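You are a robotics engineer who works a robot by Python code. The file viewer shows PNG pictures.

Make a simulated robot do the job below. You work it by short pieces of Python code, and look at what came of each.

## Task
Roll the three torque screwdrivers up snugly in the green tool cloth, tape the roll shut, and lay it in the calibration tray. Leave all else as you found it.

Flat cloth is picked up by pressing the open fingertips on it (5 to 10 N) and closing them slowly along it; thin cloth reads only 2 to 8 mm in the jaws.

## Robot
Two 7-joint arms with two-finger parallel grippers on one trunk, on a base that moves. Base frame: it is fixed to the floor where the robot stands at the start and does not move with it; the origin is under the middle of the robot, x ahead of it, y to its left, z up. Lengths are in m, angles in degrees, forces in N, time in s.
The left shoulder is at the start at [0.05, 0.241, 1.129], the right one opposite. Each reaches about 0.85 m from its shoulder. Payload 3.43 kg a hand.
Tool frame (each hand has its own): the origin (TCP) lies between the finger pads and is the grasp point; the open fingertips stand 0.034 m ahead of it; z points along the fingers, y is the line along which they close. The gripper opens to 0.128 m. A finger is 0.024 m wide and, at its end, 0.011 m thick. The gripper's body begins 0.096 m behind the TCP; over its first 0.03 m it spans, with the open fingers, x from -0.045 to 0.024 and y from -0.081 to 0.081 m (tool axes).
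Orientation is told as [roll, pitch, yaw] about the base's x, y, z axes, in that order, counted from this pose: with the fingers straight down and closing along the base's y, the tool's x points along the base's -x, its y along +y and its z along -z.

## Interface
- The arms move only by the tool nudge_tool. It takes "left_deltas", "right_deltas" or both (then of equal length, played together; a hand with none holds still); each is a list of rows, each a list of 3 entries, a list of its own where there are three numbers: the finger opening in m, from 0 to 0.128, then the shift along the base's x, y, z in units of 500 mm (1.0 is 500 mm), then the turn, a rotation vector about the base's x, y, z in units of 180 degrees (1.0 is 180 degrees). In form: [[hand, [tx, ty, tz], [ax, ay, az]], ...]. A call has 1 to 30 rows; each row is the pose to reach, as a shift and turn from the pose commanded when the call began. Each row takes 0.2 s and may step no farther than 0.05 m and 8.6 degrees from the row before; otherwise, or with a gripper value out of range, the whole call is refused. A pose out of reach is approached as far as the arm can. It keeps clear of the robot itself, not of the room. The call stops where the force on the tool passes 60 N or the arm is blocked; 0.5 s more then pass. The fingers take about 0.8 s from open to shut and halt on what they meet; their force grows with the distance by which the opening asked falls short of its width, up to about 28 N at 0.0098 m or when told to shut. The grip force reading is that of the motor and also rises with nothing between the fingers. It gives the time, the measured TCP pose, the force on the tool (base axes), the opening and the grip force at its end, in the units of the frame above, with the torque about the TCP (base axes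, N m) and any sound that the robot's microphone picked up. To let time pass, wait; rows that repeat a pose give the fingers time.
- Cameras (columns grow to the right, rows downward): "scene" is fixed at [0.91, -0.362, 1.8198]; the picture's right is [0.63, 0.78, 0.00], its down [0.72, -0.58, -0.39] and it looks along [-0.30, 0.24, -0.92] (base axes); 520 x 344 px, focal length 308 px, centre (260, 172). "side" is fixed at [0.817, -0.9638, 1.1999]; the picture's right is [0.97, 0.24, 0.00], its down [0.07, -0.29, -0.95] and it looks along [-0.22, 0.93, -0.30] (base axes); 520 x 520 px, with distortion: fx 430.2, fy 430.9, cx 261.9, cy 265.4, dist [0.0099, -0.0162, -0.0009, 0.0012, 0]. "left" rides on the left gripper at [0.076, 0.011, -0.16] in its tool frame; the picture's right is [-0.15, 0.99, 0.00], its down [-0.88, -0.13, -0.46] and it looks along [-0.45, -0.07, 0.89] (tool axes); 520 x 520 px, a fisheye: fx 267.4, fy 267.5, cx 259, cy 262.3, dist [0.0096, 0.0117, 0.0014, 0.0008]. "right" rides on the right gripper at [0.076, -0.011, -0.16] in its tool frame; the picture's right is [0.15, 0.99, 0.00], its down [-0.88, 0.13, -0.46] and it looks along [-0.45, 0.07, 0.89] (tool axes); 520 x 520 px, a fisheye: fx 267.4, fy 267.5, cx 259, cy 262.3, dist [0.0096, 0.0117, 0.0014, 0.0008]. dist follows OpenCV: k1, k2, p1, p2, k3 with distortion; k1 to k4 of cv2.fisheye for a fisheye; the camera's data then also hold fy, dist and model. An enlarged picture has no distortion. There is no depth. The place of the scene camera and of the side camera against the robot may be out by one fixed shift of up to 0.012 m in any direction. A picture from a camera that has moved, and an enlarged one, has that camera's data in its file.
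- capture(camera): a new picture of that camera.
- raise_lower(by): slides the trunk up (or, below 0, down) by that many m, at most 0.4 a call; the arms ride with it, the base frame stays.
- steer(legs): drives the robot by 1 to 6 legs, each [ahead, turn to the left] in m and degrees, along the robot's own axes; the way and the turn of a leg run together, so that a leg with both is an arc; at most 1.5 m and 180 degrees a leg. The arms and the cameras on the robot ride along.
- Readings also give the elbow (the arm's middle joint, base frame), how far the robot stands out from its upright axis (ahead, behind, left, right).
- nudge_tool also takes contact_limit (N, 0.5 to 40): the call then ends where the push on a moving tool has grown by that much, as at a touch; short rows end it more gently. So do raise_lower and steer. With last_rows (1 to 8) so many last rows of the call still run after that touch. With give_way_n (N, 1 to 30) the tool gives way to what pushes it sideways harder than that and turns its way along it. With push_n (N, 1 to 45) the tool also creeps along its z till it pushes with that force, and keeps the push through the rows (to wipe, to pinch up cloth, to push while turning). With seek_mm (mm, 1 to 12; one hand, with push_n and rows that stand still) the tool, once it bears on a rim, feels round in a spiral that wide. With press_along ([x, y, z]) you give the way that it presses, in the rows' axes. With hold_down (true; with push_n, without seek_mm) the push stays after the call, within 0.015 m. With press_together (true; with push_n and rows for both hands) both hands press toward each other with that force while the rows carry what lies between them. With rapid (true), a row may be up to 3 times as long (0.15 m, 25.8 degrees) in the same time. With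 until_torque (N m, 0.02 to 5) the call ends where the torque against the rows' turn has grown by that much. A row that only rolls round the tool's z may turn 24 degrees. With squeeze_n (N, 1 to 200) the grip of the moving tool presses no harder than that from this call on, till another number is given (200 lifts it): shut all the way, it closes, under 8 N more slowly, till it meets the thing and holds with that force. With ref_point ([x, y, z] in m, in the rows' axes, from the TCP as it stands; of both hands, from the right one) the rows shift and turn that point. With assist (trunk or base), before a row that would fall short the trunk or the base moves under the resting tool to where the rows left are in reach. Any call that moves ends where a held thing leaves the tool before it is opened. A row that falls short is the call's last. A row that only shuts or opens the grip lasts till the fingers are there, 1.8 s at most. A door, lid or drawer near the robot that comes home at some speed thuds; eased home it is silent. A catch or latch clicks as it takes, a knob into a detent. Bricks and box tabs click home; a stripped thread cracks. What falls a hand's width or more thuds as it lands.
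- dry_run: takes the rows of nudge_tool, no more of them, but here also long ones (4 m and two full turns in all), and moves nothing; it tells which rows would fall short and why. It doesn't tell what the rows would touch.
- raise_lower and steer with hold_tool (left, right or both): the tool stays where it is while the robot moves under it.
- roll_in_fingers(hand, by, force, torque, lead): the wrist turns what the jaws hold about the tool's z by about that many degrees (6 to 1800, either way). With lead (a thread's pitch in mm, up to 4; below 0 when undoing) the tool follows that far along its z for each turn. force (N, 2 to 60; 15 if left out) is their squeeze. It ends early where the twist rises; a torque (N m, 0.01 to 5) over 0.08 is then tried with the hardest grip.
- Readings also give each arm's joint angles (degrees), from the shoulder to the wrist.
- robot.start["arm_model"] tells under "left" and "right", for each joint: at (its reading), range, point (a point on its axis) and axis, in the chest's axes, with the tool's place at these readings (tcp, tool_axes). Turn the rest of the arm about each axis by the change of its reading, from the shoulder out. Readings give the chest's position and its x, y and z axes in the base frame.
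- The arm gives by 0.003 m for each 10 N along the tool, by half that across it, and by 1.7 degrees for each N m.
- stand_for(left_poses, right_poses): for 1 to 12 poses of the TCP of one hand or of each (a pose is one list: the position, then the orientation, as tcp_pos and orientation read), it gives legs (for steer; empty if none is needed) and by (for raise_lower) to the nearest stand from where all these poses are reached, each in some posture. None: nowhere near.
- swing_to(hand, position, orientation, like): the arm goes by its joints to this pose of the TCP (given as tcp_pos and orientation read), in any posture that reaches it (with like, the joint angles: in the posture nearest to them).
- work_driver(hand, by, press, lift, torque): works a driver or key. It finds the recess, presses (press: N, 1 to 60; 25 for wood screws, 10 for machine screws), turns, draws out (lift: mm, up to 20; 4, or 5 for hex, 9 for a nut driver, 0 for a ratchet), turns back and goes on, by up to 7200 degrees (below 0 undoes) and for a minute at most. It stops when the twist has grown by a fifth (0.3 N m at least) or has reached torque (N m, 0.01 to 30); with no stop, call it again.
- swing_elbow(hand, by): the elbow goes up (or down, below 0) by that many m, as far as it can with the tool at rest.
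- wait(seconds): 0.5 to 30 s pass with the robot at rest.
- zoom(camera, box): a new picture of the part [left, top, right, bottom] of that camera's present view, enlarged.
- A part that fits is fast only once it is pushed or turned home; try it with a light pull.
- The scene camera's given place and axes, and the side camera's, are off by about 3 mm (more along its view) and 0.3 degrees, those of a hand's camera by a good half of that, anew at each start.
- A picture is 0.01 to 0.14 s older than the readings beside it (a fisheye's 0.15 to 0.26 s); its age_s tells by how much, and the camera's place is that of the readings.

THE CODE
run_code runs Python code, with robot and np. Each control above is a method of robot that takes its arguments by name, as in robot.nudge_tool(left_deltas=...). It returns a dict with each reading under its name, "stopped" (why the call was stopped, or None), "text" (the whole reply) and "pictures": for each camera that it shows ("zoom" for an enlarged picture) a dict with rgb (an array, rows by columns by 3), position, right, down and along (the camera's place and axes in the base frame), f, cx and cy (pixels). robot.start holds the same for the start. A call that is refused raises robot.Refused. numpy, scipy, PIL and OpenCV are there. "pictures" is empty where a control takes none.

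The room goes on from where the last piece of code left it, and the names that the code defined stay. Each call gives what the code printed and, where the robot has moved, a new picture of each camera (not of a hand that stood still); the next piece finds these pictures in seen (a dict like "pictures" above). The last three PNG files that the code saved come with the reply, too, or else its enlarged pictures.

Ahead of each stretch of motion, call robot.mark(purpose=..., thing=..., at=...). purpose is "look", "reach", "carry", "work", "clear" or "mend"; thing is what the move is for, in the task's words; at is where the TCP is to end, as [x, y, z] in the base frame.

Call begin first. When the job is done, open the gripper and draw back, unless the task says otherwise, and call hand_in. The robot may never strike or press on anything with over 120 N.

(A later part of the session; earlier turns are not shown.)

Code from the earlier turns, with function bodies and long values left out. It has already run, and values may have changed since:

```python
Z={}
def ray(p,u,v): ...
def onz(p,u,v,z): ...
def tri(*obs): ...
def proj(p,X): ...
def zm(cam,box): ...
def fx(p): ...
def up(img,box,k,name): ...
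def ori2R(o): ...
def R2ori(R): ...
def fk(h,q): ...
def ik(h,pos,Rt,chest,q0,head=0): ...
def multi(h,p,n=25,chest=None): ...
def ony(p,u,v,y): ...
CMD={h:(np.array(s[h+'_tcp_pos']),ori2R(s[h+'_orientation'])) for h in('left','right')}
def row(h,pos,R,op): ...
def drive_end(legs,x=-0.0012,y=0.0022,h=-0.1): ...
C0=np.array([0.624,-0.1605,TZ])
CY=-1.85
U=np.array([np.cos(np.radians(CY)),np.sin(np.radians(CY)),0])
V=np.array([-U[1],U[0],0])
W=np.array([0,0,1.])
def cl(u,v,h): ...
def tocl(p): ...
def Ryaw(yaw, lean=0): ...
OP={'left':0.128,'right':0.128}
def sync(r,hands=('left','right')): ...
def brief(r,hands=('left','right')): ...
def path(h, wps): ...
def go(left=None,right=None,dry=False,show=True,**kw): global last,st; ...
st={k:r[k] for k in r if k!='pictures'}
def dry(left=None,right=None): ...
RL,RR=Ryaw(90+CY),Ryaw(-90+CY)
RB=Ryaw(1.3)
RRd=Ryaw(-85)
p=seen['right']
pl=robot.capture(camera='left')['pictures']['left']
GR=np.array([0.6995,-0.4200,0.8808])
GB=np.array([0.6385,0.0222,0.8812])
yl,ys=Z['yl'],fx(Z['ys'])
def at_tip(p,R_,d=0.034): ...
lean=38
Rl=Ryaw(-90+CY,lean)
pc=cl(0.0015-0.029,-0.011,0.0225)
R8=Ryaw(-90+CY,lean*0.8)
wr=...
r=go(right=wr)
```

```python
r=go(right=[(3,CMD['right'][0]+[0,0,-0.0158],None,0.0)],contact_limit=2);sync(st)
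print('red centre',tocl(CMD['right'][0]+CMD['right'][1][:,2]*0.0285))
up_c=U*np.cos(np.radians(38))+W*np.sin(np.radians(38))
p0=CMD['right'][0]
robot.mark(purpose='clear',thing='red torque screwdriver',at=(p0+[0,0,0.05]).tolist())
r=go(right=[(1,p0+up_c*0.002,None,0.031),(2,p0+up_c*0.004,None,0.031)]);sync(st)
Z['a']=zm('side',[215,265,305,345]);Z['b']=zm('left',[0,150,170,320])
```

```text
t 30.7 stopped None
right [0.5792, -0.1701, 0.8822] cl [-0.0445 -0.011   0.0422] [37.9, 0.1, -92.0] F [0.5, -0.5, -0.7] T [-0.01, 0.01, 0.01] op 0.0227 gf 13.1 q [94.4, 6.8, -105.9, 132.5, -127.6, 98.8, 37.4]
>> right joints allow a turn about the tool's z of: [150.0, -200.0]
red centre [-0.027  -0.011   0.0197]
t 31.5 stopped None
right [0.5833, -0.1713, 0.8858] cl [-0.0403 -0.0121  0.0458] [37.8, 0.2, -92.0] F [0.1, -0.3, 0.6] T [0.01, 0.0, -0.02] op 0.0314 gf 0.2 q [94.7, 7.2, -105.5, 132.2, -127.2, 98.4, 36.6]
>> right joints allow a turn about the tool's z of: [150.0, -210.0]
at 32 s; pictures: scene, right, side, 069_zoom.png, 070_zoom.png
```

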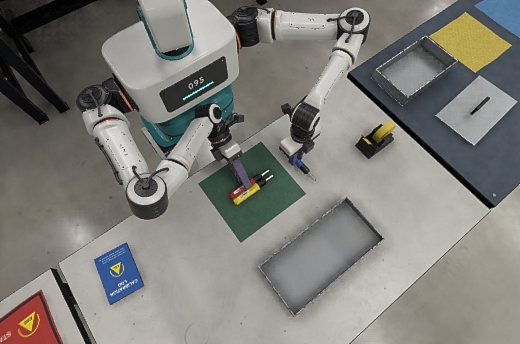

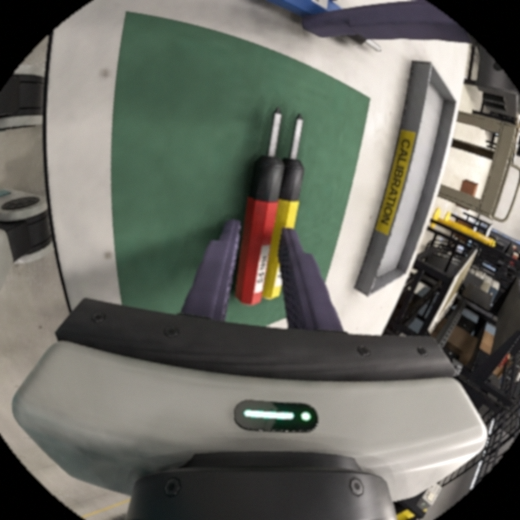

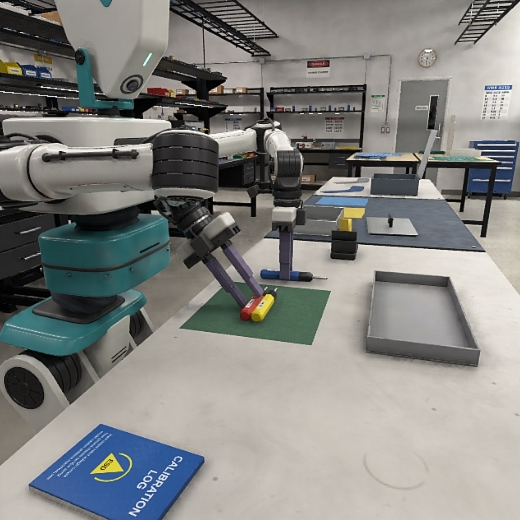

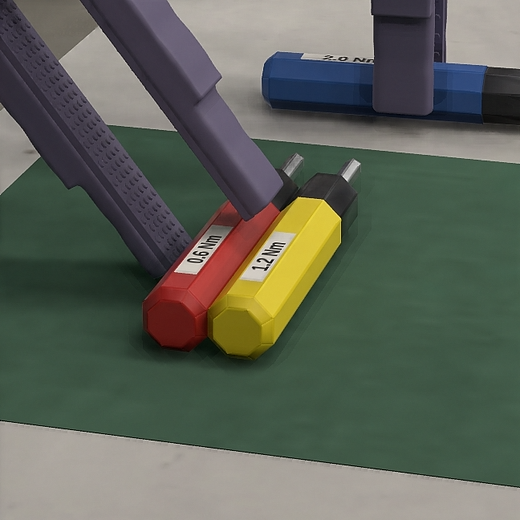

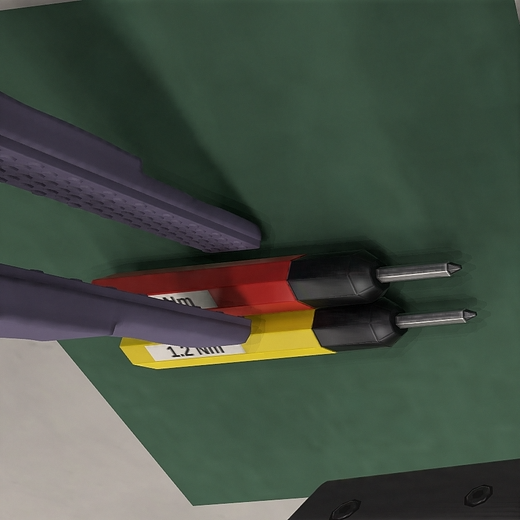

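```python
b=Z['b'];a=fx(Z['a'])
print('red',tocl(onz(b,295,282,.853)),tocl(onz(b,462,269,.853)),'butt',tocl(onz(a,168,324,.853)))
print('yel',tocl(onz(b,322,330,.853)),tocl(onz(b,477,316,.853)),'butt',tocl(onz(a,237,332,.853)))
p0=CMD['right'][0]
robot.mark(purpose='carry',thing='blue torque screwdriver',at=cl(-0.006,-0.014,0.064).tolist())
wr=[(2,p0+np.array([-0.005,0,0.028]),Ryaw(-90+CY,32),0.04),(7,cl(0.07,-0.235,0.105),RR,0.04)]
pL=CMD['left'][0]
wl=[(1,pL,None,0.0),(2,pL+[0,0,0.035],Ryaw(6),0.0),(7,cl(0.0,0.10,0.105),Ryaw(60),0.0),(4,cl(-0.006,0.0,0.09),RL,0.0),(2,cl(-0.006,-0.014,0.076),RL,0.0)]
go(left=wl,right=wr,dry=True)
r=go(left=wl,right=wr);sync(st)
Z['a']=zm('side',[215,265,305,345]);Z['b']=zm('left',[190,130,330,340]);Z['c']=zm('scene',[215,155,295,225])
```

```text
red [-0.0166  0.0137  0.013 ] [-0.0154  0.09    0.013 ] butt [-0.0151 -0.0793  0.013 ]
yel [0.0076 0.0148 0.013 ] [0.0075 0.0898 0.013 ] butt [ 0.0084 -0.0793  0.013 ]
left 16 max step 0.0304 7.7
right 16 max step 0.0613 4.6
every row is in reach
Traceback (most recent call last):
  File "code28", line 11, in <module>
    r=go(left=wl,right=wr);sync(st)
  File "code15", line 43, in go
    r=robot.nudge_tool(**args,**kw)
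Refused: row 8 steps farther than a row can; nothing moved
at 32 s; pictures: scene, side
```

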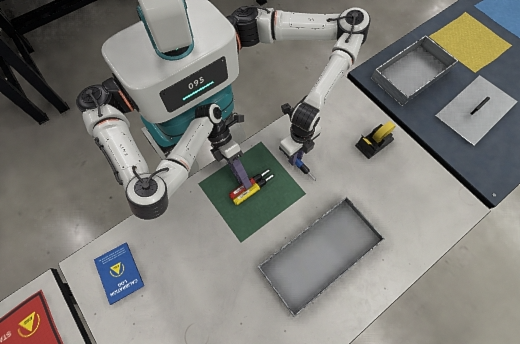

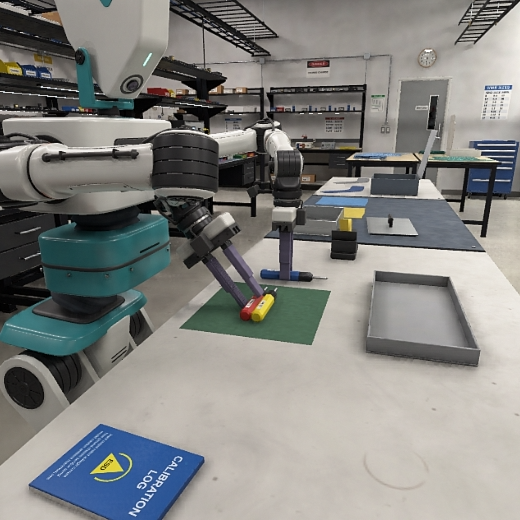

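```python
wr=[(2,p0+np.array([-0.005,0,0.028]),Ryaw(-90+CY,32),0.04),(4,cl(0.0,-0.115,0.10),Ryaw(-90+CY,14),0.04),(5,cl(0.07,-0.235,0.105),RR,0.04)]
wl=[(1,pL,None,0.0),(2,pL+[0,0,0.035],Ryaw(6),0.0),(7,cl(0.0,0.10,0.105),Ryaw(60),0.0),(4,cl(-0.0045,0.0,0.09),RL,0.0),(2,cl(-0.0045,-0.016,0.076),RL,0.0)]
r=go(left=wl,right=wr);sync(st)
Z['a']=zm('side',[215,265,305,345]);Z['b']=zm('left',[190,130,330,340]);Z['c']=zm('scene',[215,155,295,225])
```

```text
t 35.1 stopped None
left [0.6201, -0.1748, 0.915] cl [-0.0034 -0.0144  0.075 ] [0.0, 0.0, 88.3] F [-0.9, -0.4, -0.4] T [-0.01, 0.0, 0.0] op 0.0222 gf 13.5 q [108.1, 9.8, -105.2, 99.3, -73.9, 75.8, -4.4]
right [0.6852, -0.3952, 0.9447] cl [ 0.0687 -0.2326  0.1047] [0.2, -0.3, -91.7] F [0.2, -0.2, -0.4] T [0.0, -0.03, 0.03] op 0.0394 gf 0.1 q [95.9, 48.4, -88.3, 101.7, -85.2, 95.3, -36.9]
>> left joints allow a turn about the tool's z of: [170.0, -210.0]
>> right joints allow a turn about the tool's z of: [210.0, -130.0]
at 35 s; pictures: scene, right, left, side, 076_zoom.png, 077_zoom.png, 078_zoom.png
```

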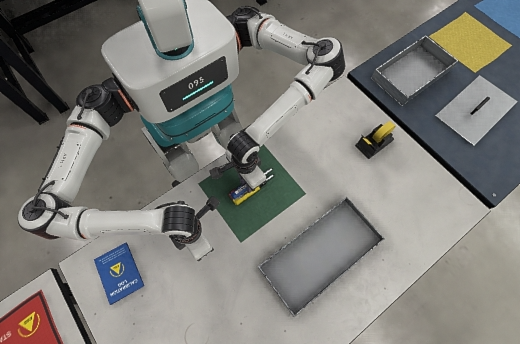

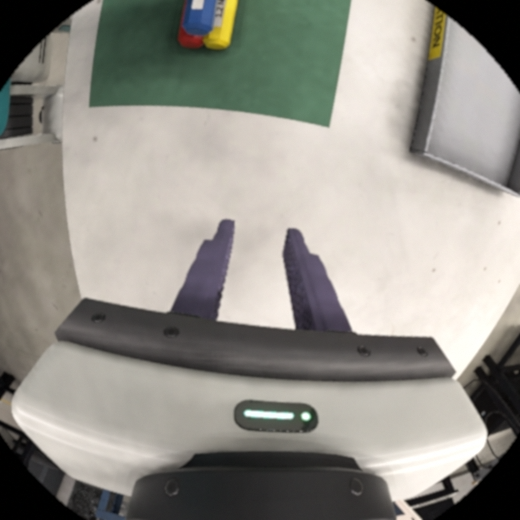

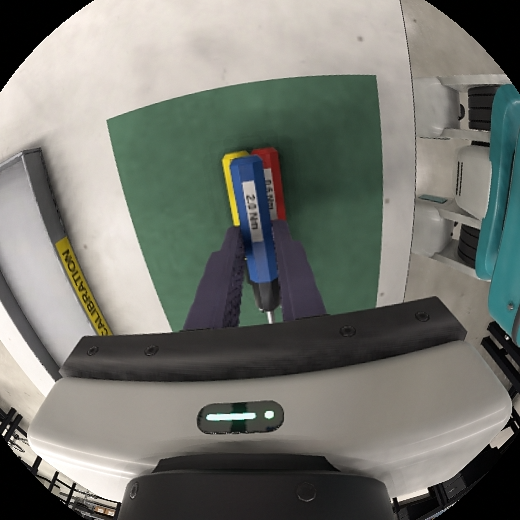

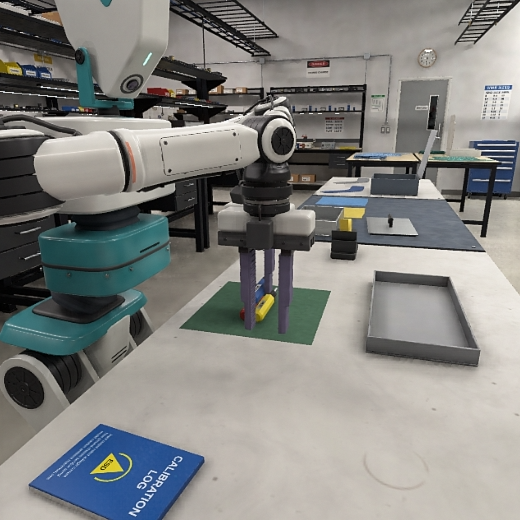

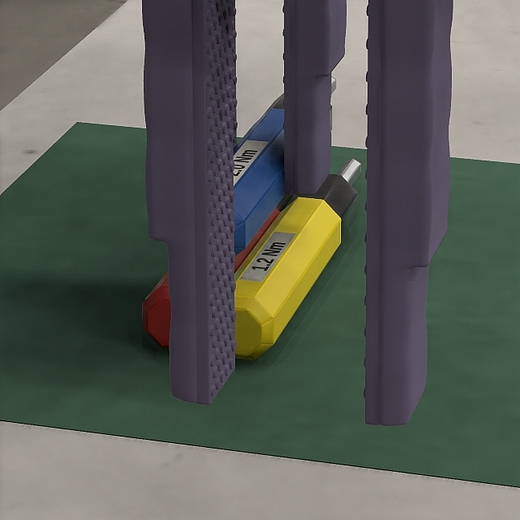

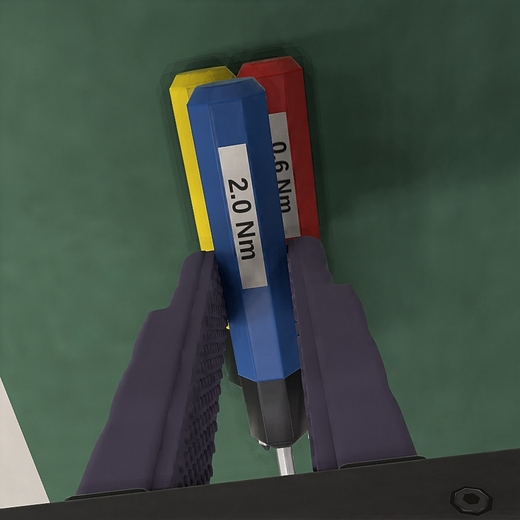

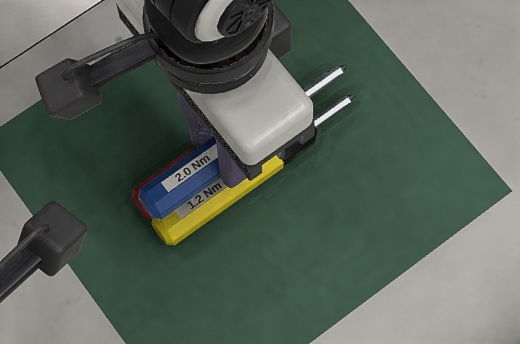

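```python
b=Z['b']
print('pair edges',tocl(onz(b,170,95,.855)),tocl(onz(b,303,75,.855)),tocl(onz(b,198,240,.855)),tocl(onz(b,319,230,.855)))
print('groove',tocl(onz(b,237,72,.858)))
print('blue edges',tocl(onz(b,187,108,.887)),tocl(onz(b,267,97,.887)),tocl(onz(b,238,372,.887)),tocl(onz(b,301,368,.887)))
```

```text
pair edges [ 0.0168 -0.0736  0.015 ] [-0.0285 -0.0734  0.015 ] [ 0.017  -0.0219  0.015 ] [-0.0286 -0.0193  0.015 ]
groove [-0.0069 -0.0776  0.018 ]
blue edges [ 0.0079 -0.0719  0.047 ] [-0.0157 -0.0716  0.047 ] [0.0073 0.0187 0.047 ] [-0.0154  0.0203  0.047 ]
at 35 s; pictures: none, as the robot has not moved
```

```python
r=go(left=[(2,cl(-0.0050,-0.0155,0.069),RL,0.0),(3,cl(-0.0052,-0.016,0.0645),RL,0.0)],contact_limit=1.0);sync(st)
Z['a']=zm('right',[160,0,260,80]);Z['b']=zm('left',[190,130,330,340]);Z['c']=zm('scene',[215,155,295,225])
```

```text
t 36.4 stopped None
left [0.6163, -0.1755, 0.9038] cl [-0.0072 -0.0152  0.0638] [-0.1, 0.0, 88.2] F [-0.1, 0.2, -0.3] T [-0.03, 0.0, -0.04] op 0.0222 gf 13.0 q [107.2, 9.3, -105.9, 99.7, -75.1, 74.8, -3.6]
>> left joints allow a turn about the tool's z of: [170.0, -200.0]
at 36 s; pictures: scene, left, side, 081_zoom.png, 082_zoom.png, 083_zoom.png
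```

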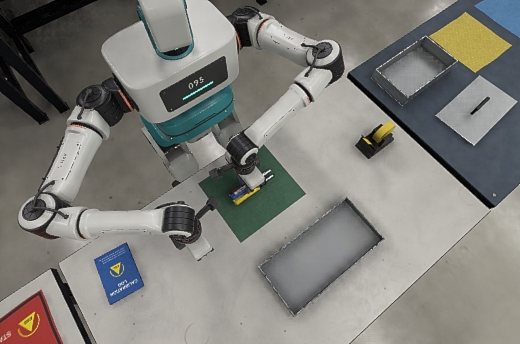

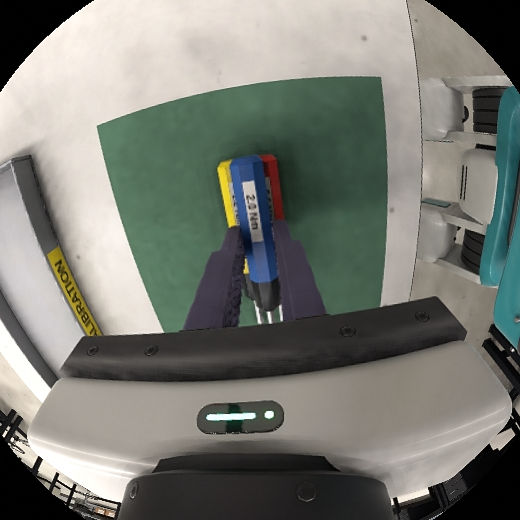

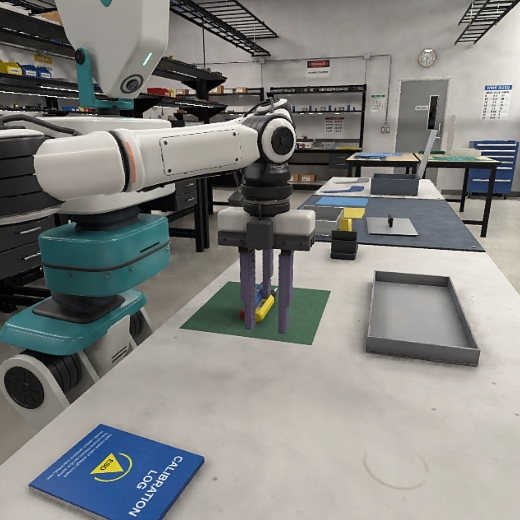

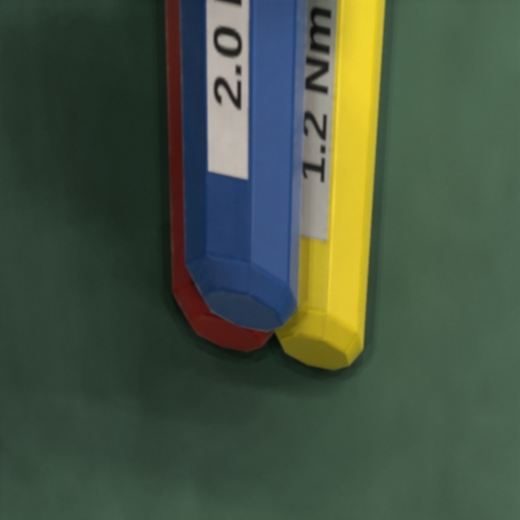

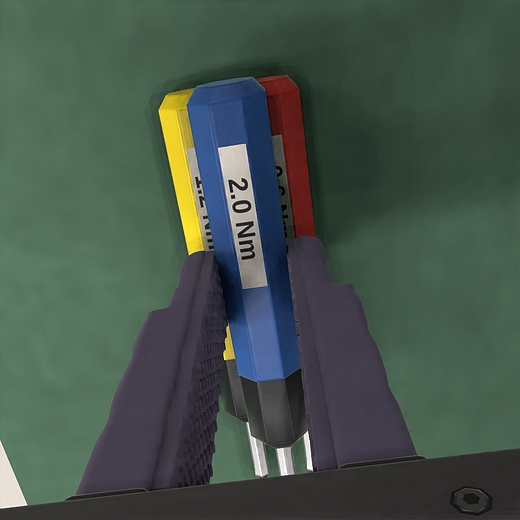

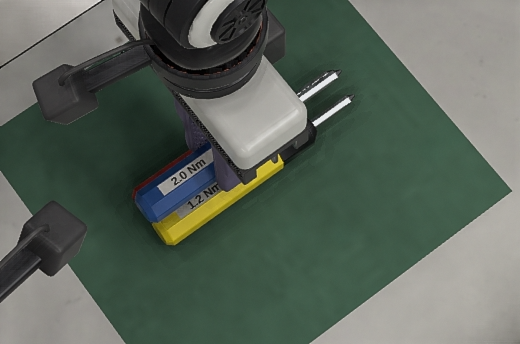

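```python
robot.mark(purpose='clear',thing='blue torque screwdriver',at=cl(-0.006,-0.015,0.10).tolist())
r=go(left=[(1,None,None,0.036)],show=False);sync(st)
G=0.036;UC=0.117-G/2;VS=0.105
robot.mark(purpose='reach',thing='green tool cloth, far edge',at=cl(UC,VS,0.035).tolist())
wl=[(2,cl(-0.005,-0.013,0.098),RL,G),(5,cl(0.075,0.085,0.092),RL,G),(3,cl(UC,VS,0.045),RL,G)]
wr=[(3,cl(0.072,-0.22,0.104),RR,G),(4,cl(0.092,-0.135,0.08),RR,G),(3,cl(UC,-VS,0.045),RR,G)]
r=go(left=wl,right=wr);sync(st)
Z['a']=zm('side',[200,255,350,365]);Z['b']=zm('left',[170,60,420,310]);Z['c']=zm('right',[110,60,360,310])
```

```text
t 39.7 stopped None
left [0.7271, -0.0593, 0.8873] cl [0.0998 0.1045 0.0473] [0.1, 0.0, 88.1] F [0.1, 0.1, -0.5] T [0.06, -0.05, -0.01] op 0.0366 gf 0.0 q [103.2, 24.5, -109.4, 88.9, -77.3, 76.7, -28.8]
right [0.7211, -0.269, 0.8851] cl [ 0.1006 -0.1053  0.0451] [-0.4, 0.0, -91.8] F [0.0, 1.2, 0.3] T [0.04, -0.01, 0.02] op 0.0366 gf 0.2 q [91.0, 26.2, -92.4, 88.3, -88.8, 88.2, -28.4]
>> left joints allow a turn about the tool's z of: [140.0, -210.0]
>> right joints allow a turn about the tool's z of: [200.0, -140.0]
at 40 s; pictures: scene, right, left, side, 087_zoom.png, 088_zoom.png, 089_zoom.png
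```

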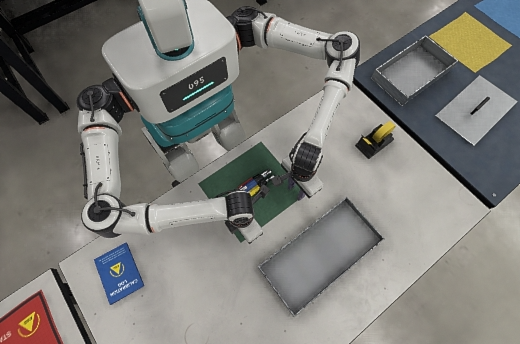

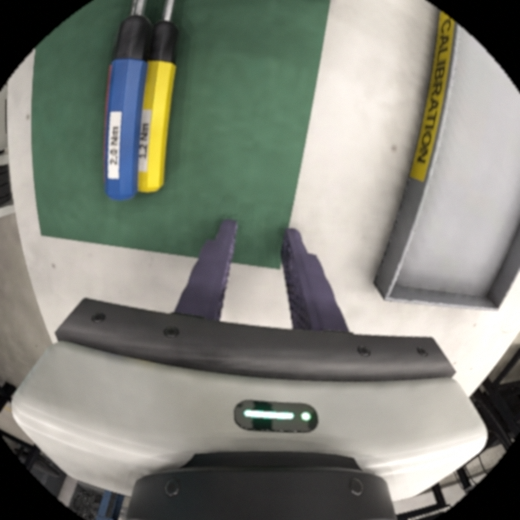

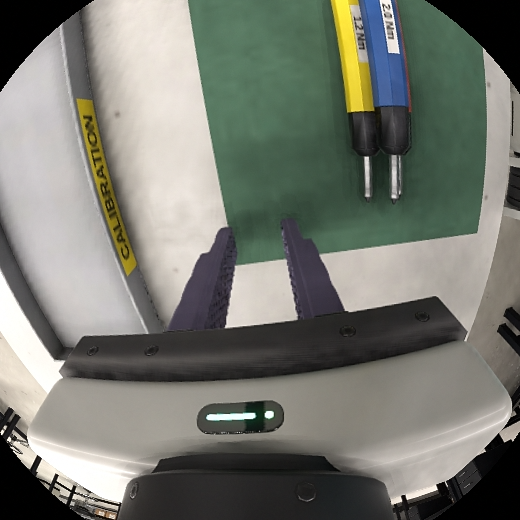

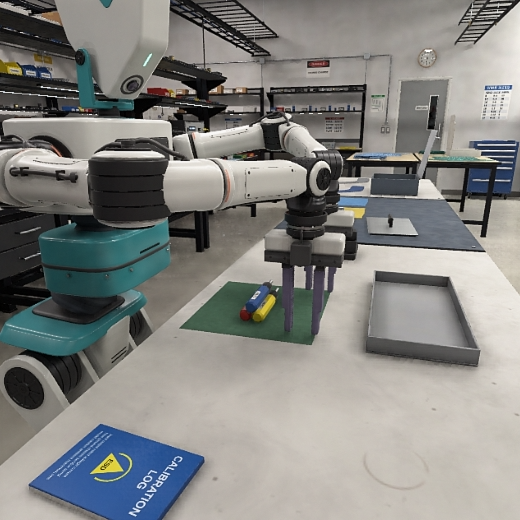

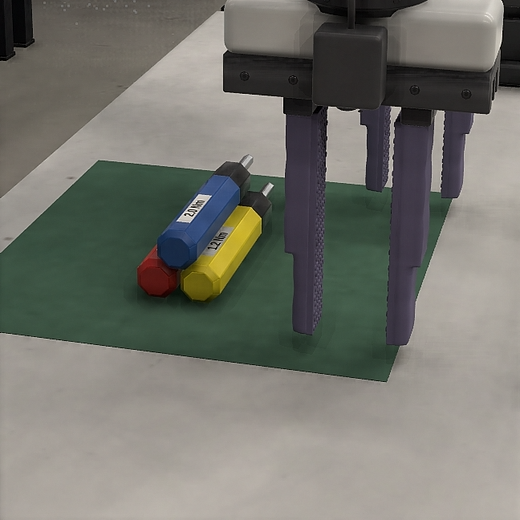

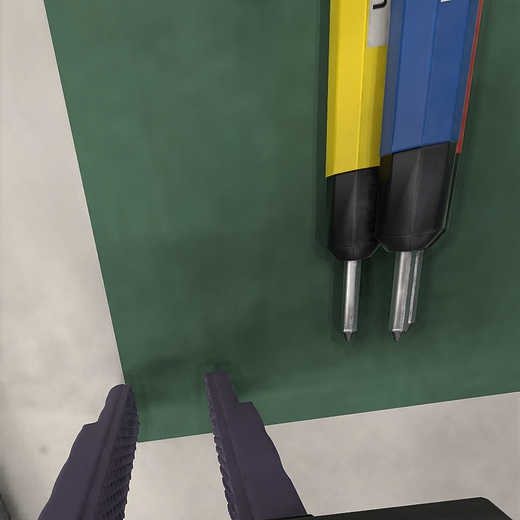

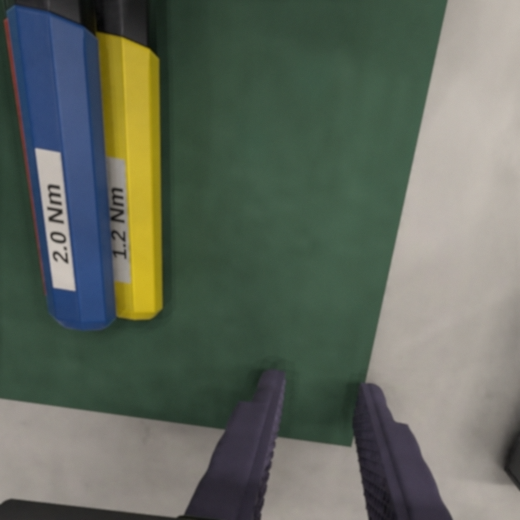

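```python
b,c=Z['b'],Z['c']
print('L edge',tocl(onz(b,122,370,.841)),tocl(onz(b,47,10,.841)),'side',tocl(onz(b,200,434,.841)))
print('R edge',tocl(onz(c,368,372,.841)),tocl(onz(c,446,10,.841)),'corner',tocl(onz(c,351,446,.841)))
print('L tips',tocl(onz(b,131,386,.8553)),tocl(onz(b,207,374,.8553)))
print('R tips',tocl(onz(c,359,385,.8531)),tocl(onz(c,286,372,.8531)))
print('tips',tocl(onz(b,348,341,.853)),tocl(onz(b,397,341,.874)),'butt',tocl(onz(c,138,318,.853)))
```

```text
L edge [0.1236 0.0886 0.001 ] [ 0.1232 -0.0506  0.001 ] side [0.0873 0.132  0.001 ]
R edge [ 0.1225 -0.0905  0.001 ] [0.1229 0.0486 0.001 ] corner [ 0.1218 -0.1347  0.001 ]
L tips [0.1183 0.0931 0.0153] [0.0802 0.0925 0.0153]
R tips [ 0.1174 -0.094   0.0131] [ 0.0809 -0.0927  0.0131]
tips [0.0115 0.0868 0.013 ] [-0.0008  0.0834  0.034 ] butt [ 0.0106 -0.0772  0.013 ]
at 40 s; pictures: none, as the robot has not moved
```

```python
r=go(left=[(3,cl(0.0975,VS,0.0355),RL,G)],right=[(3,cl(0.0975,-VS,0.0355),RR,G)],contact_limit=4);sync(st)
robot.mark(purpose='work',thing='green tool cloth, far edge',at=cl(0.084,VS,0.034).tolist())
n=9
def pinch_rows(h,du,g,n,settle=2):
    d=U*du/0.5
    rows=[[g,[0,0,0],[0,0,0]] for _ in range(settle)]
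    for i in range(1,n+1):
        rows.append([max(0.0,g*(1-i/n)),(d*(i-1)/n).tolist(),[0,0,0]])
    rows+=[[0.0,d.tolist(),[0,0,0]]]*2
    return rows
r=robot.nudge_tool(left_deltas=pinch_rows('left',-0.014,G,n,4),right_deltas=pinch_rows('right',-0.014,G,n,4),push_n=7,squeeze_n=200)
OP['left']=OP['right']=0.0;last=r;st={k:r[k] for k in r if k!='pictures'};sync(st);brief(r)
Z['a']=zm('side',[235,270,345,360]);Z['b']=zm('left',[190,120,370,300]);Z['c']=zm('right',[160,120,340,300])
```

```text
t 40.6 stopped None
left [0.725, -0.06, 0.8756] cl [0.0977 0.1037 0.0356] [0.0, 0.1, 88.1] F [1.1, -0.7, 1.3] T [-0.03, -0.03, -0.02] op 0.0364 gf 0.0 q [102.3, 24.5, -109.9, 89.5, -78.4, 75.5, -28.2]
right [0.7165, -0.2688, 0.8754] cl [ 0.0959 -0.1053  0.0354] [0.6, 0.1, -91.8] F [1.0, -1.0, 3.0] T [0.0, 0.08, 0.01] op 0.0365 gf 0.0 q [90.1, 26.9, -93.0, 90.1, -90.3, 86.8, -27.2]
>> left joints allow a turn about the tool's z of: [140.0, -210.0]
>> right joints allow a turn about the tool's z of: [200.0, -140.0]
t 44.2 stopped None
left [0.7135, -0.0591, 0.8747] cl [0.0862 0.1042 0.0347] [-0.5, 0.3, 88.1] F [5.1, -2.4, 7.2] T [0.0, -0.08, -0.01] op 0.0069 gf 15.4 q [102.7, 25.8, -109.9, 93.1, -79.3, 74.9, -25.7]
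right [0.7053, -0.2671, 0.8757] cl [ 0.0847 -0.1039  0.0357] [1.2, 0.3, -92.0] F [4.4, -0.1, 7.0] T [-0.03, -0.1, 0.01] op 0.002 gf 5.3 q [90.1, 28.0, -92.9, 93.6, -90.9, 86.4, -24.7]
>> left joints allow a turn about the tool's z of: [140.0, -210.0]
>> right joints allow a turn about the tool's z of: [190.0, -140.0]
at 44 s; pictures: scene, right, left, side, 093_zoom.png, 094_zoom.png, 095_zoom.png
```

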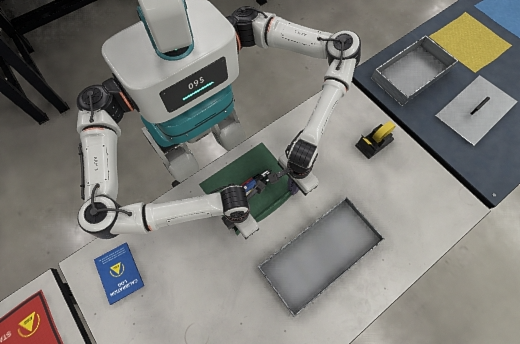

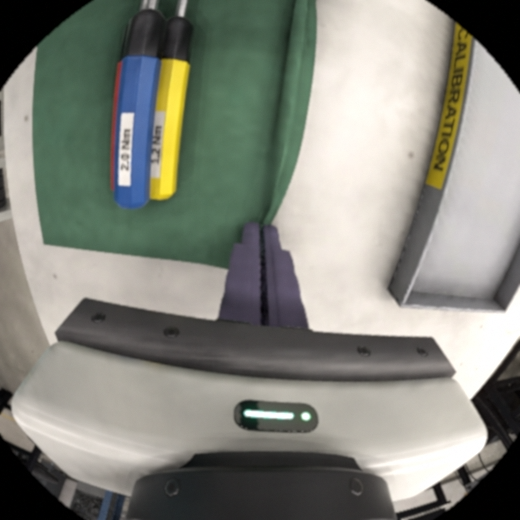

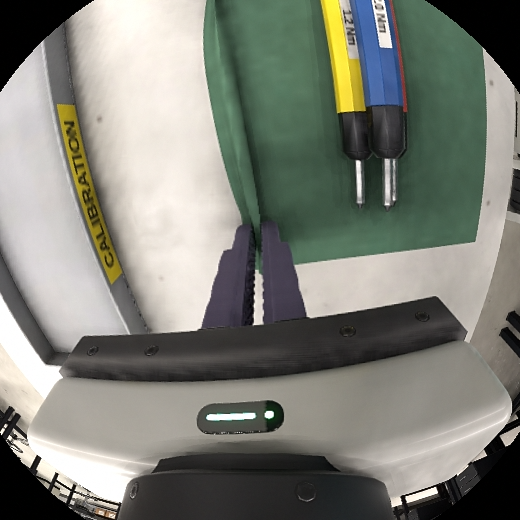

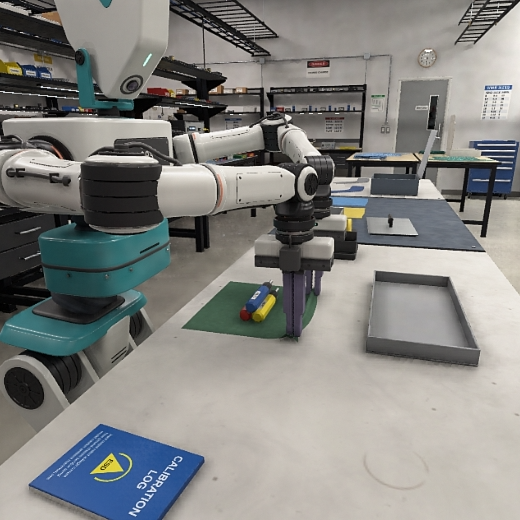

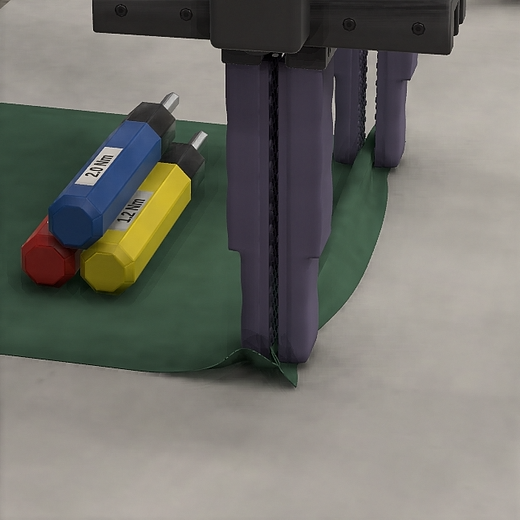

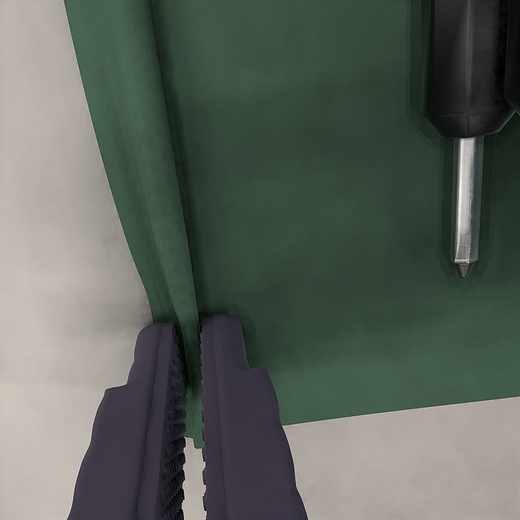

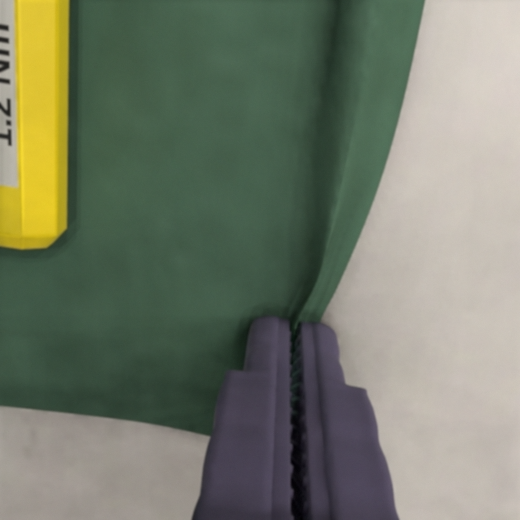

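```python
def tipw(n,u,h,lean,op=0.0,vs=(0.1045,-0.1045)):
    Rl_,Rr_=Ryaw(90+CY,lean),Ryaw(-90+CY,lean)
    return (n,at_tip(cl(u,vs[0],h),Rl_),Rl_,op),(n,at_tip(cl(u,vs[1],h),Rr_),Rr_,op)
def both(ws,**kw):
    r=go(left=[w[0] for w in ws],right=[w[1] for w in ws],**kw)
    if r: 
        sync(st)
        for h in CMD: print(h,'tip',tocl(CMD[h][0]+CMD[h][1][:,2]*0.034))
    return r
r=go(left=[(1,CMD['left'][0]+[0,0,0.003],None,0.0),(1,None,None,0.0)],right=[(1,CMD['right'][0]+[0,0,0.003],None,0.0),(1,None,None,0.0)]);sync(st)
robot.mark(purpose='work',thing='green tool cloth, far flap over the screwdrivers',at=cl(-0.03,0.1045,0.076).tolist())
both([tipw(2,0.079,0.026,3),tipw(3,0.062,0.049,9),tipw(4,0.026,0.065,18)])
def look(sb=[215,255,345,360],lb=[130,40,400,310],rb=[120,40,390,310]):
    Z['a']=zm('side',sb);Z['b']=zm('left',lb);Z['c']=zm('right',rb)
look()
```

```text
t 44.7 stopped None
left [0.7115, -0.0581, 0.8754] cl [0.0841 0.1052 0.0354] [-0.1, 0.3, 88.1] F [1.9, -1.8, 1.9] T [-0.04, -0.03, -0.04] op 0.0073 gf 15.3 q [102.8, 26.0, -109.9, 93.4, -79.0, 75.1, -25.7]
right [0.7024, -0.2669, 0.8754] cl [ 0.0818 -0.1038  0.0354] [0.7, 0.2, -91.8] F [1.9, 0.4, 2.1] T [0.01, -0.05, 0.05] op 0.002 gf 4.9 q [90.1, 28.1, -92.9, 93.9, -90.6, 86.7, -24.5]
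>> left joints allow a turn about the tool's z of: [140.0, -210.0]
>> right joints allow a turn about the tool's z of: [190.0, -140.0]
t 47.0 stopped None
left [0.6446, -0.057, 0.9351] cl [0.0172 0.1041 0.0951] [-17.7, -0.1, 88.3] F [0.4, -0.4, 0.3] T [-0.01, -0.03, -0.01] op 0.0073 gf 15.5 q [115.8, 32.3, -109.7, 124.4, -93.0, 73.8, 1.8]
right [0.6378, -0.267, 0.9372] cl [ 0.0172 -0.106   0.0972] [18.0, -0.1, -92.0] F [-0.4, 0.8, -0.1] T [-0.01, 0.0, -0.02] op 0.002 gf 5.3 q [97.8, 35.6, -90.8, 124.3, -100.6, 89.2, -1.3]
>> left joints allow a turn about the tool's z of: [170.0, -170.0]
>> right joints allow a turn about the tool's z of: [180.0, -170.0]
left tip [0.0276 0.1042 0.0627]
right tip [ 0.0277 -0.1061  0.0649]
at 47 s; pictures: scene, right, left, side, 099_zoom.png, 100_zoom.png, 101_zoom.png
```

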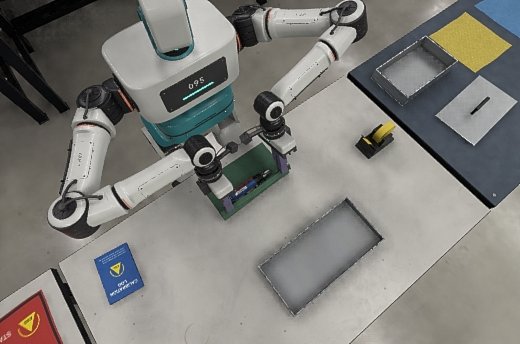

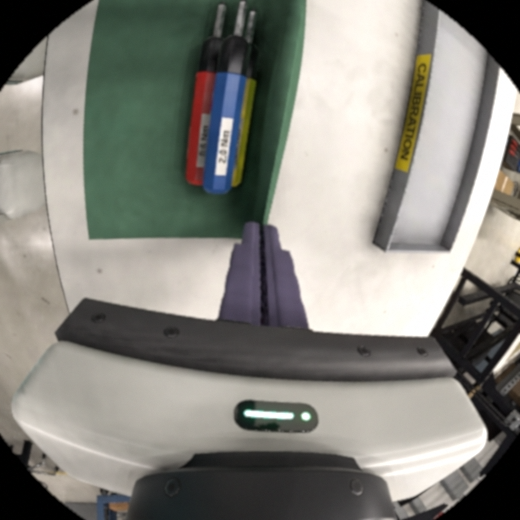

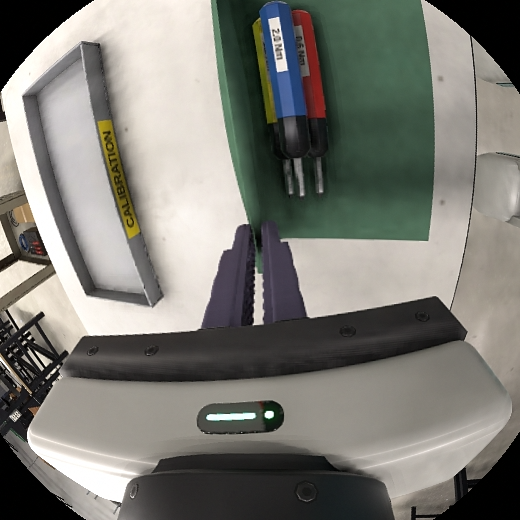

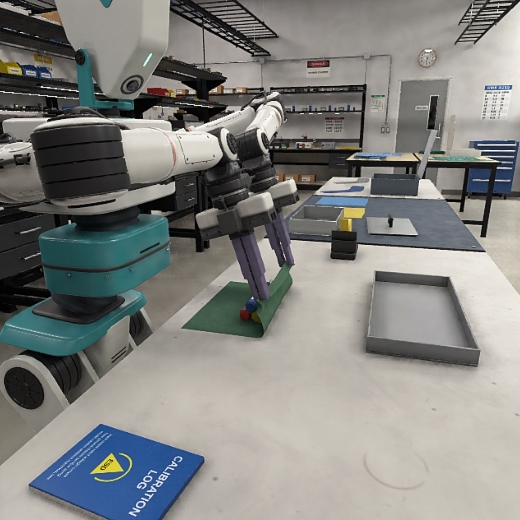

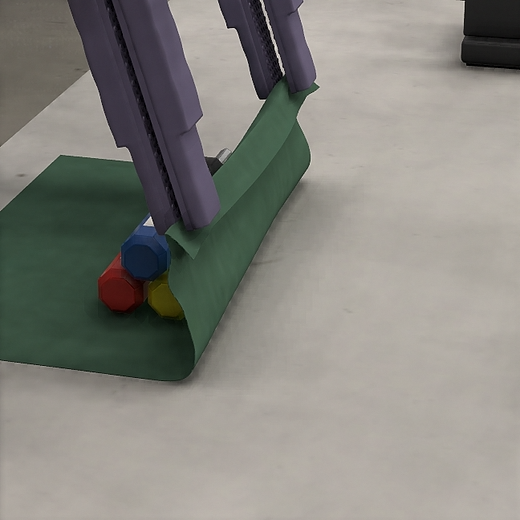

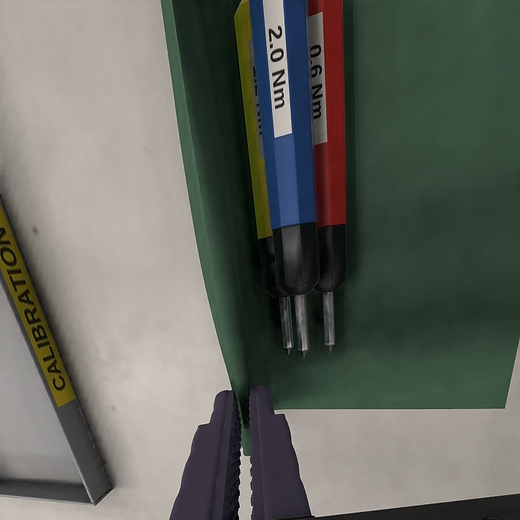

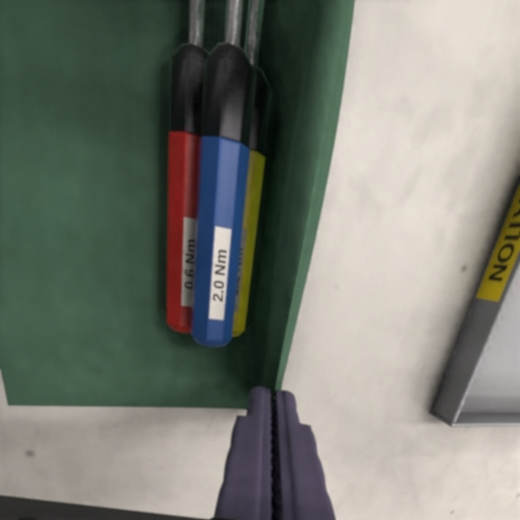

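```python
def onv(p,u,v,vv):
    o,d=ray(p,u,v); t=(vv-(o-C0)@V)/(d@V); return tocl(o+t*d)
a=fx(Z['a'])
pts=np.array([onv(a,u,v,-0.134) for u,v in [(0,360),(100,373),(170,380),(188,375),(194,355),(187,318),(172,290),(169,265),(172,255),(166,232),(192,257)]])
print(pts[:,[0,2]], np.cumsum(np.linalg.norm(np.diff(pts,axis=0),axis=1)))
for n,u,v in (('red',120,292),('blue',143,259),('yel',166,299)): print(n,onv(a,u,v,-0.077))
b,c=Z['b'],Z['c']
print('near corners',tocl(onz(b,506,408,.841)),tocl(onz(c,7,405,.841)))
print('tips',tocl(onz(b,289,354,.853)),tocl(onz(b,331,354,.853)),tocl(onz(b,304,357,.873)))
```

```text
[[-0.0529 -0.    ]
 [-0.0054 -0.0001]
 [ 0.027   0.0009]
 [ 0.0352  0.0044]
 [ 0.0379  0.0144]
 [ 0.0348  0.0317]
 [ 0.0281  0.0441]
 [ 0.0268  0.0556]
 [ 0.0281  0.0604]
 [ 0.0255  0.0707]
 [ 0.037   0.0605]] [0.0475 0.0799 0.0888 0.0992 0.1167 0.1308 0.1425 0.1475 0.1581 0.1736]
red [-0.014  -0.077   0.0134]
blue [-0.0024 -0.077   0.0317]
yel [ 0.0087 -0.077   0.0125]
near corners [-0.1235  0.1345  0.001 ] [-0.1232 -0.1349  0.001 ]
tips [0.0084 0.0881 0.013 ] [-0.0188  0.0899  0.013 ] [-0.005   0.0853  0.033 ]
at 47 s; pictures: none, as the robot has not moved
```

```python
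both([tipw(3,-0.004,0.067,24),tipw(3,-0.026,0.054,29),tipw(2,-0.033,0.042,30)])
look([200,260,320,350])
```

```text
t 48.9 stopped None
left [0.5799, -0.0551, 0.9219] cl [-0.0475  0.1039  0.0819] [-29.2, -0.5, 88.3] F [0.7, -0.2, -0.8] T [0.0, 0.01, 0.03] op 0.0072 gf 15.2 q [117.3, 27.1, -112.1, 143.6, -109.5, 78.6, 29.1]
right [0.5737, -0.2624, 0.9181] cl [-0.047  -0.1035  0.0781] [29.0, -0.3, -92.0] F [0.0, -0.6, -0.4] T [0.01, 0.03, 0.0] op 0.002 gf 4.5 q [97.4, 32.0, -96.8, 143.6, -115.4, 94.2, 21.6]
>> left hand out of reach, approached as far as the arm can: row 7 (row 7: joint 4 at its end (1 is at the shoulder); short by 0.004 m and 0.0 degrees)
>> left joints allow a turn about the tool's z of: [240.0, -150.0]
>> right joints allow a turn about the tool's z of: [160.0, -210.0]
left tip [-0.0309  0.1042  0.0522]
right tip [-0.0305 -0.1037  0.0484]
at 49 s; pictures: scene, right, left, side, 104_zoom.png, 105_zoom.png, 106_zoom.png
```

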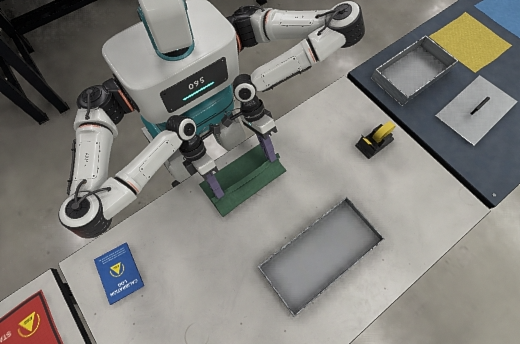

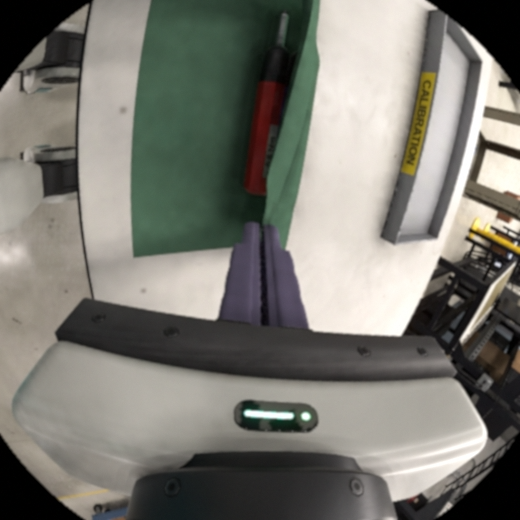

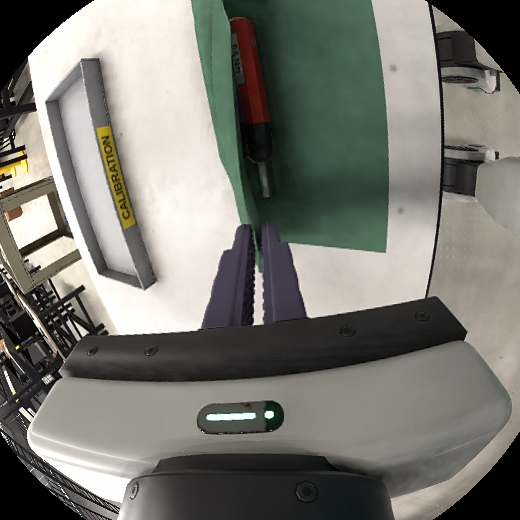

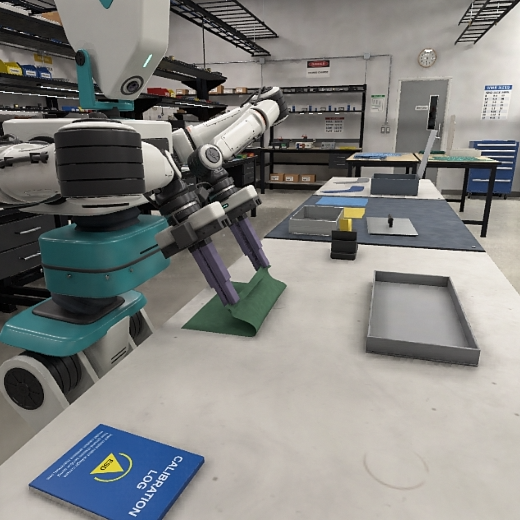

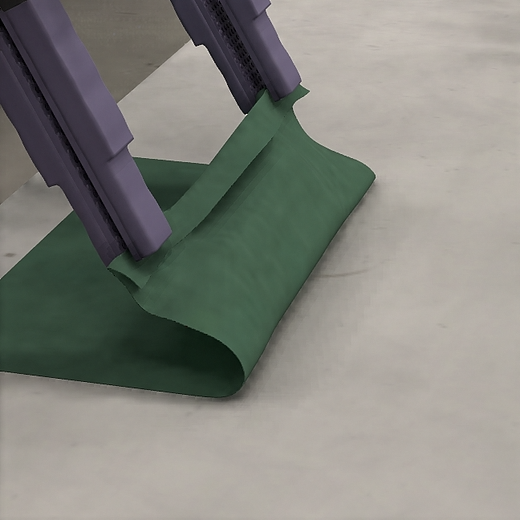

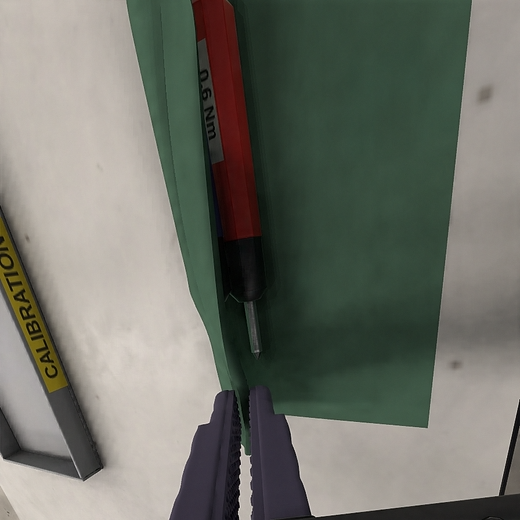

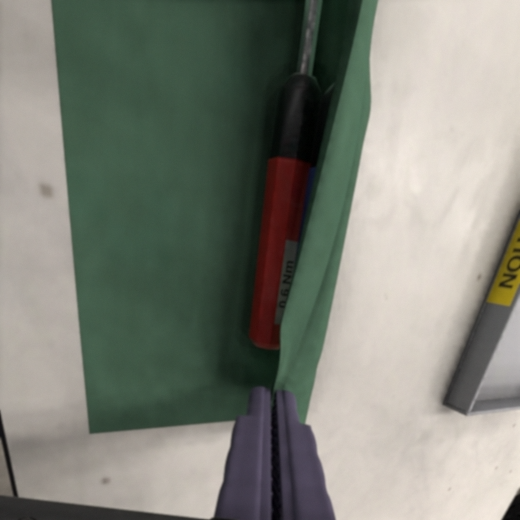

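```python
both([tipw(3,-0.036,0.034,17)])
robot.mark(purpose='clear',thing='green tool cloth, far flap',at=cl(-0.07,0.1045,0.07).tolist())
both([tipw(1,-0.038,0.032,15,0.018),tipw(2,-0.043,0.030,12,0.018),tipw(3,-0.068,0.040,5,0.018)])
look([195,260,315,350])
```

```text
t 50.0 stopped None
left [0.5826, -0.0558, 0.9059] cl [-0.0448  0.1033  0.0659] [-17.1, 0.2, 87.8] F [0.4, 0.4, -0.5] T [0.01, 0.01, -0.03] op 0.0073 gf 15.8 q [114.3, 31.5, -111.4, 135.9, -98.6, 73.2, 14.5]
right [0.5747, -0.2636, 0.9058] cl [-0.0459 -0.1046  0.0658] [17.3, 0.3, -92.0] F [-0.3, 0.2, 0.0] T [-0.01, 0.03, -0.03] op 0.002 gf 4.8 q [95.6, 35.5, -93.9, 136.2, -104.3, 89.1, 11.0]
>> left joints allow a turn about the tool's z of: [190.0, -160.0]
>> right joints allow a turn about the tool's z of: [170.0, -180.0]
left tip [-0.0348  0.1031  0.0334]
right tip [-0.0358 -0.1045  0.0333]
t 51.6 stopped None
left [0.5558, -0.0534, 0.9131] cl [-0.0716  0.1048  0.0731] [-5.0, 0.1, 88.2] F [0.7, 0.1, 0.3] T [0.0, 0.0, 0.04] op 0.0183 gf 0.1 q [114.1, 33.1, -108.5, 131.6, -83.0, 73.8, 5.4]
right [0.5499, -0.2634, 0.9128] cl [-0.0707 -0.1052  0.0728] [4.7, 0.2, -91.5] F [-0.6, 0.7, 0.6] T [0.01, 0.01, 0.01] op 0.0179 gf 0.2 q [95.1, 35.9, -90.1, 131.3, -89.7, 89.6, 4.7]
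>> left joints allow a turn about the tool's z of: [170.0, -170.0]
>> right joints allow a turn about the tool's z of: [160.0, -170.0]
left tip [-0.0687  0.1048  0.0392]
right tip [-0.068  -0.1051  0.0389]
at 52 s; pictures: scene, right, left, side, 110_zoom.png, 111_zoom.png, 112_zoom.png
```

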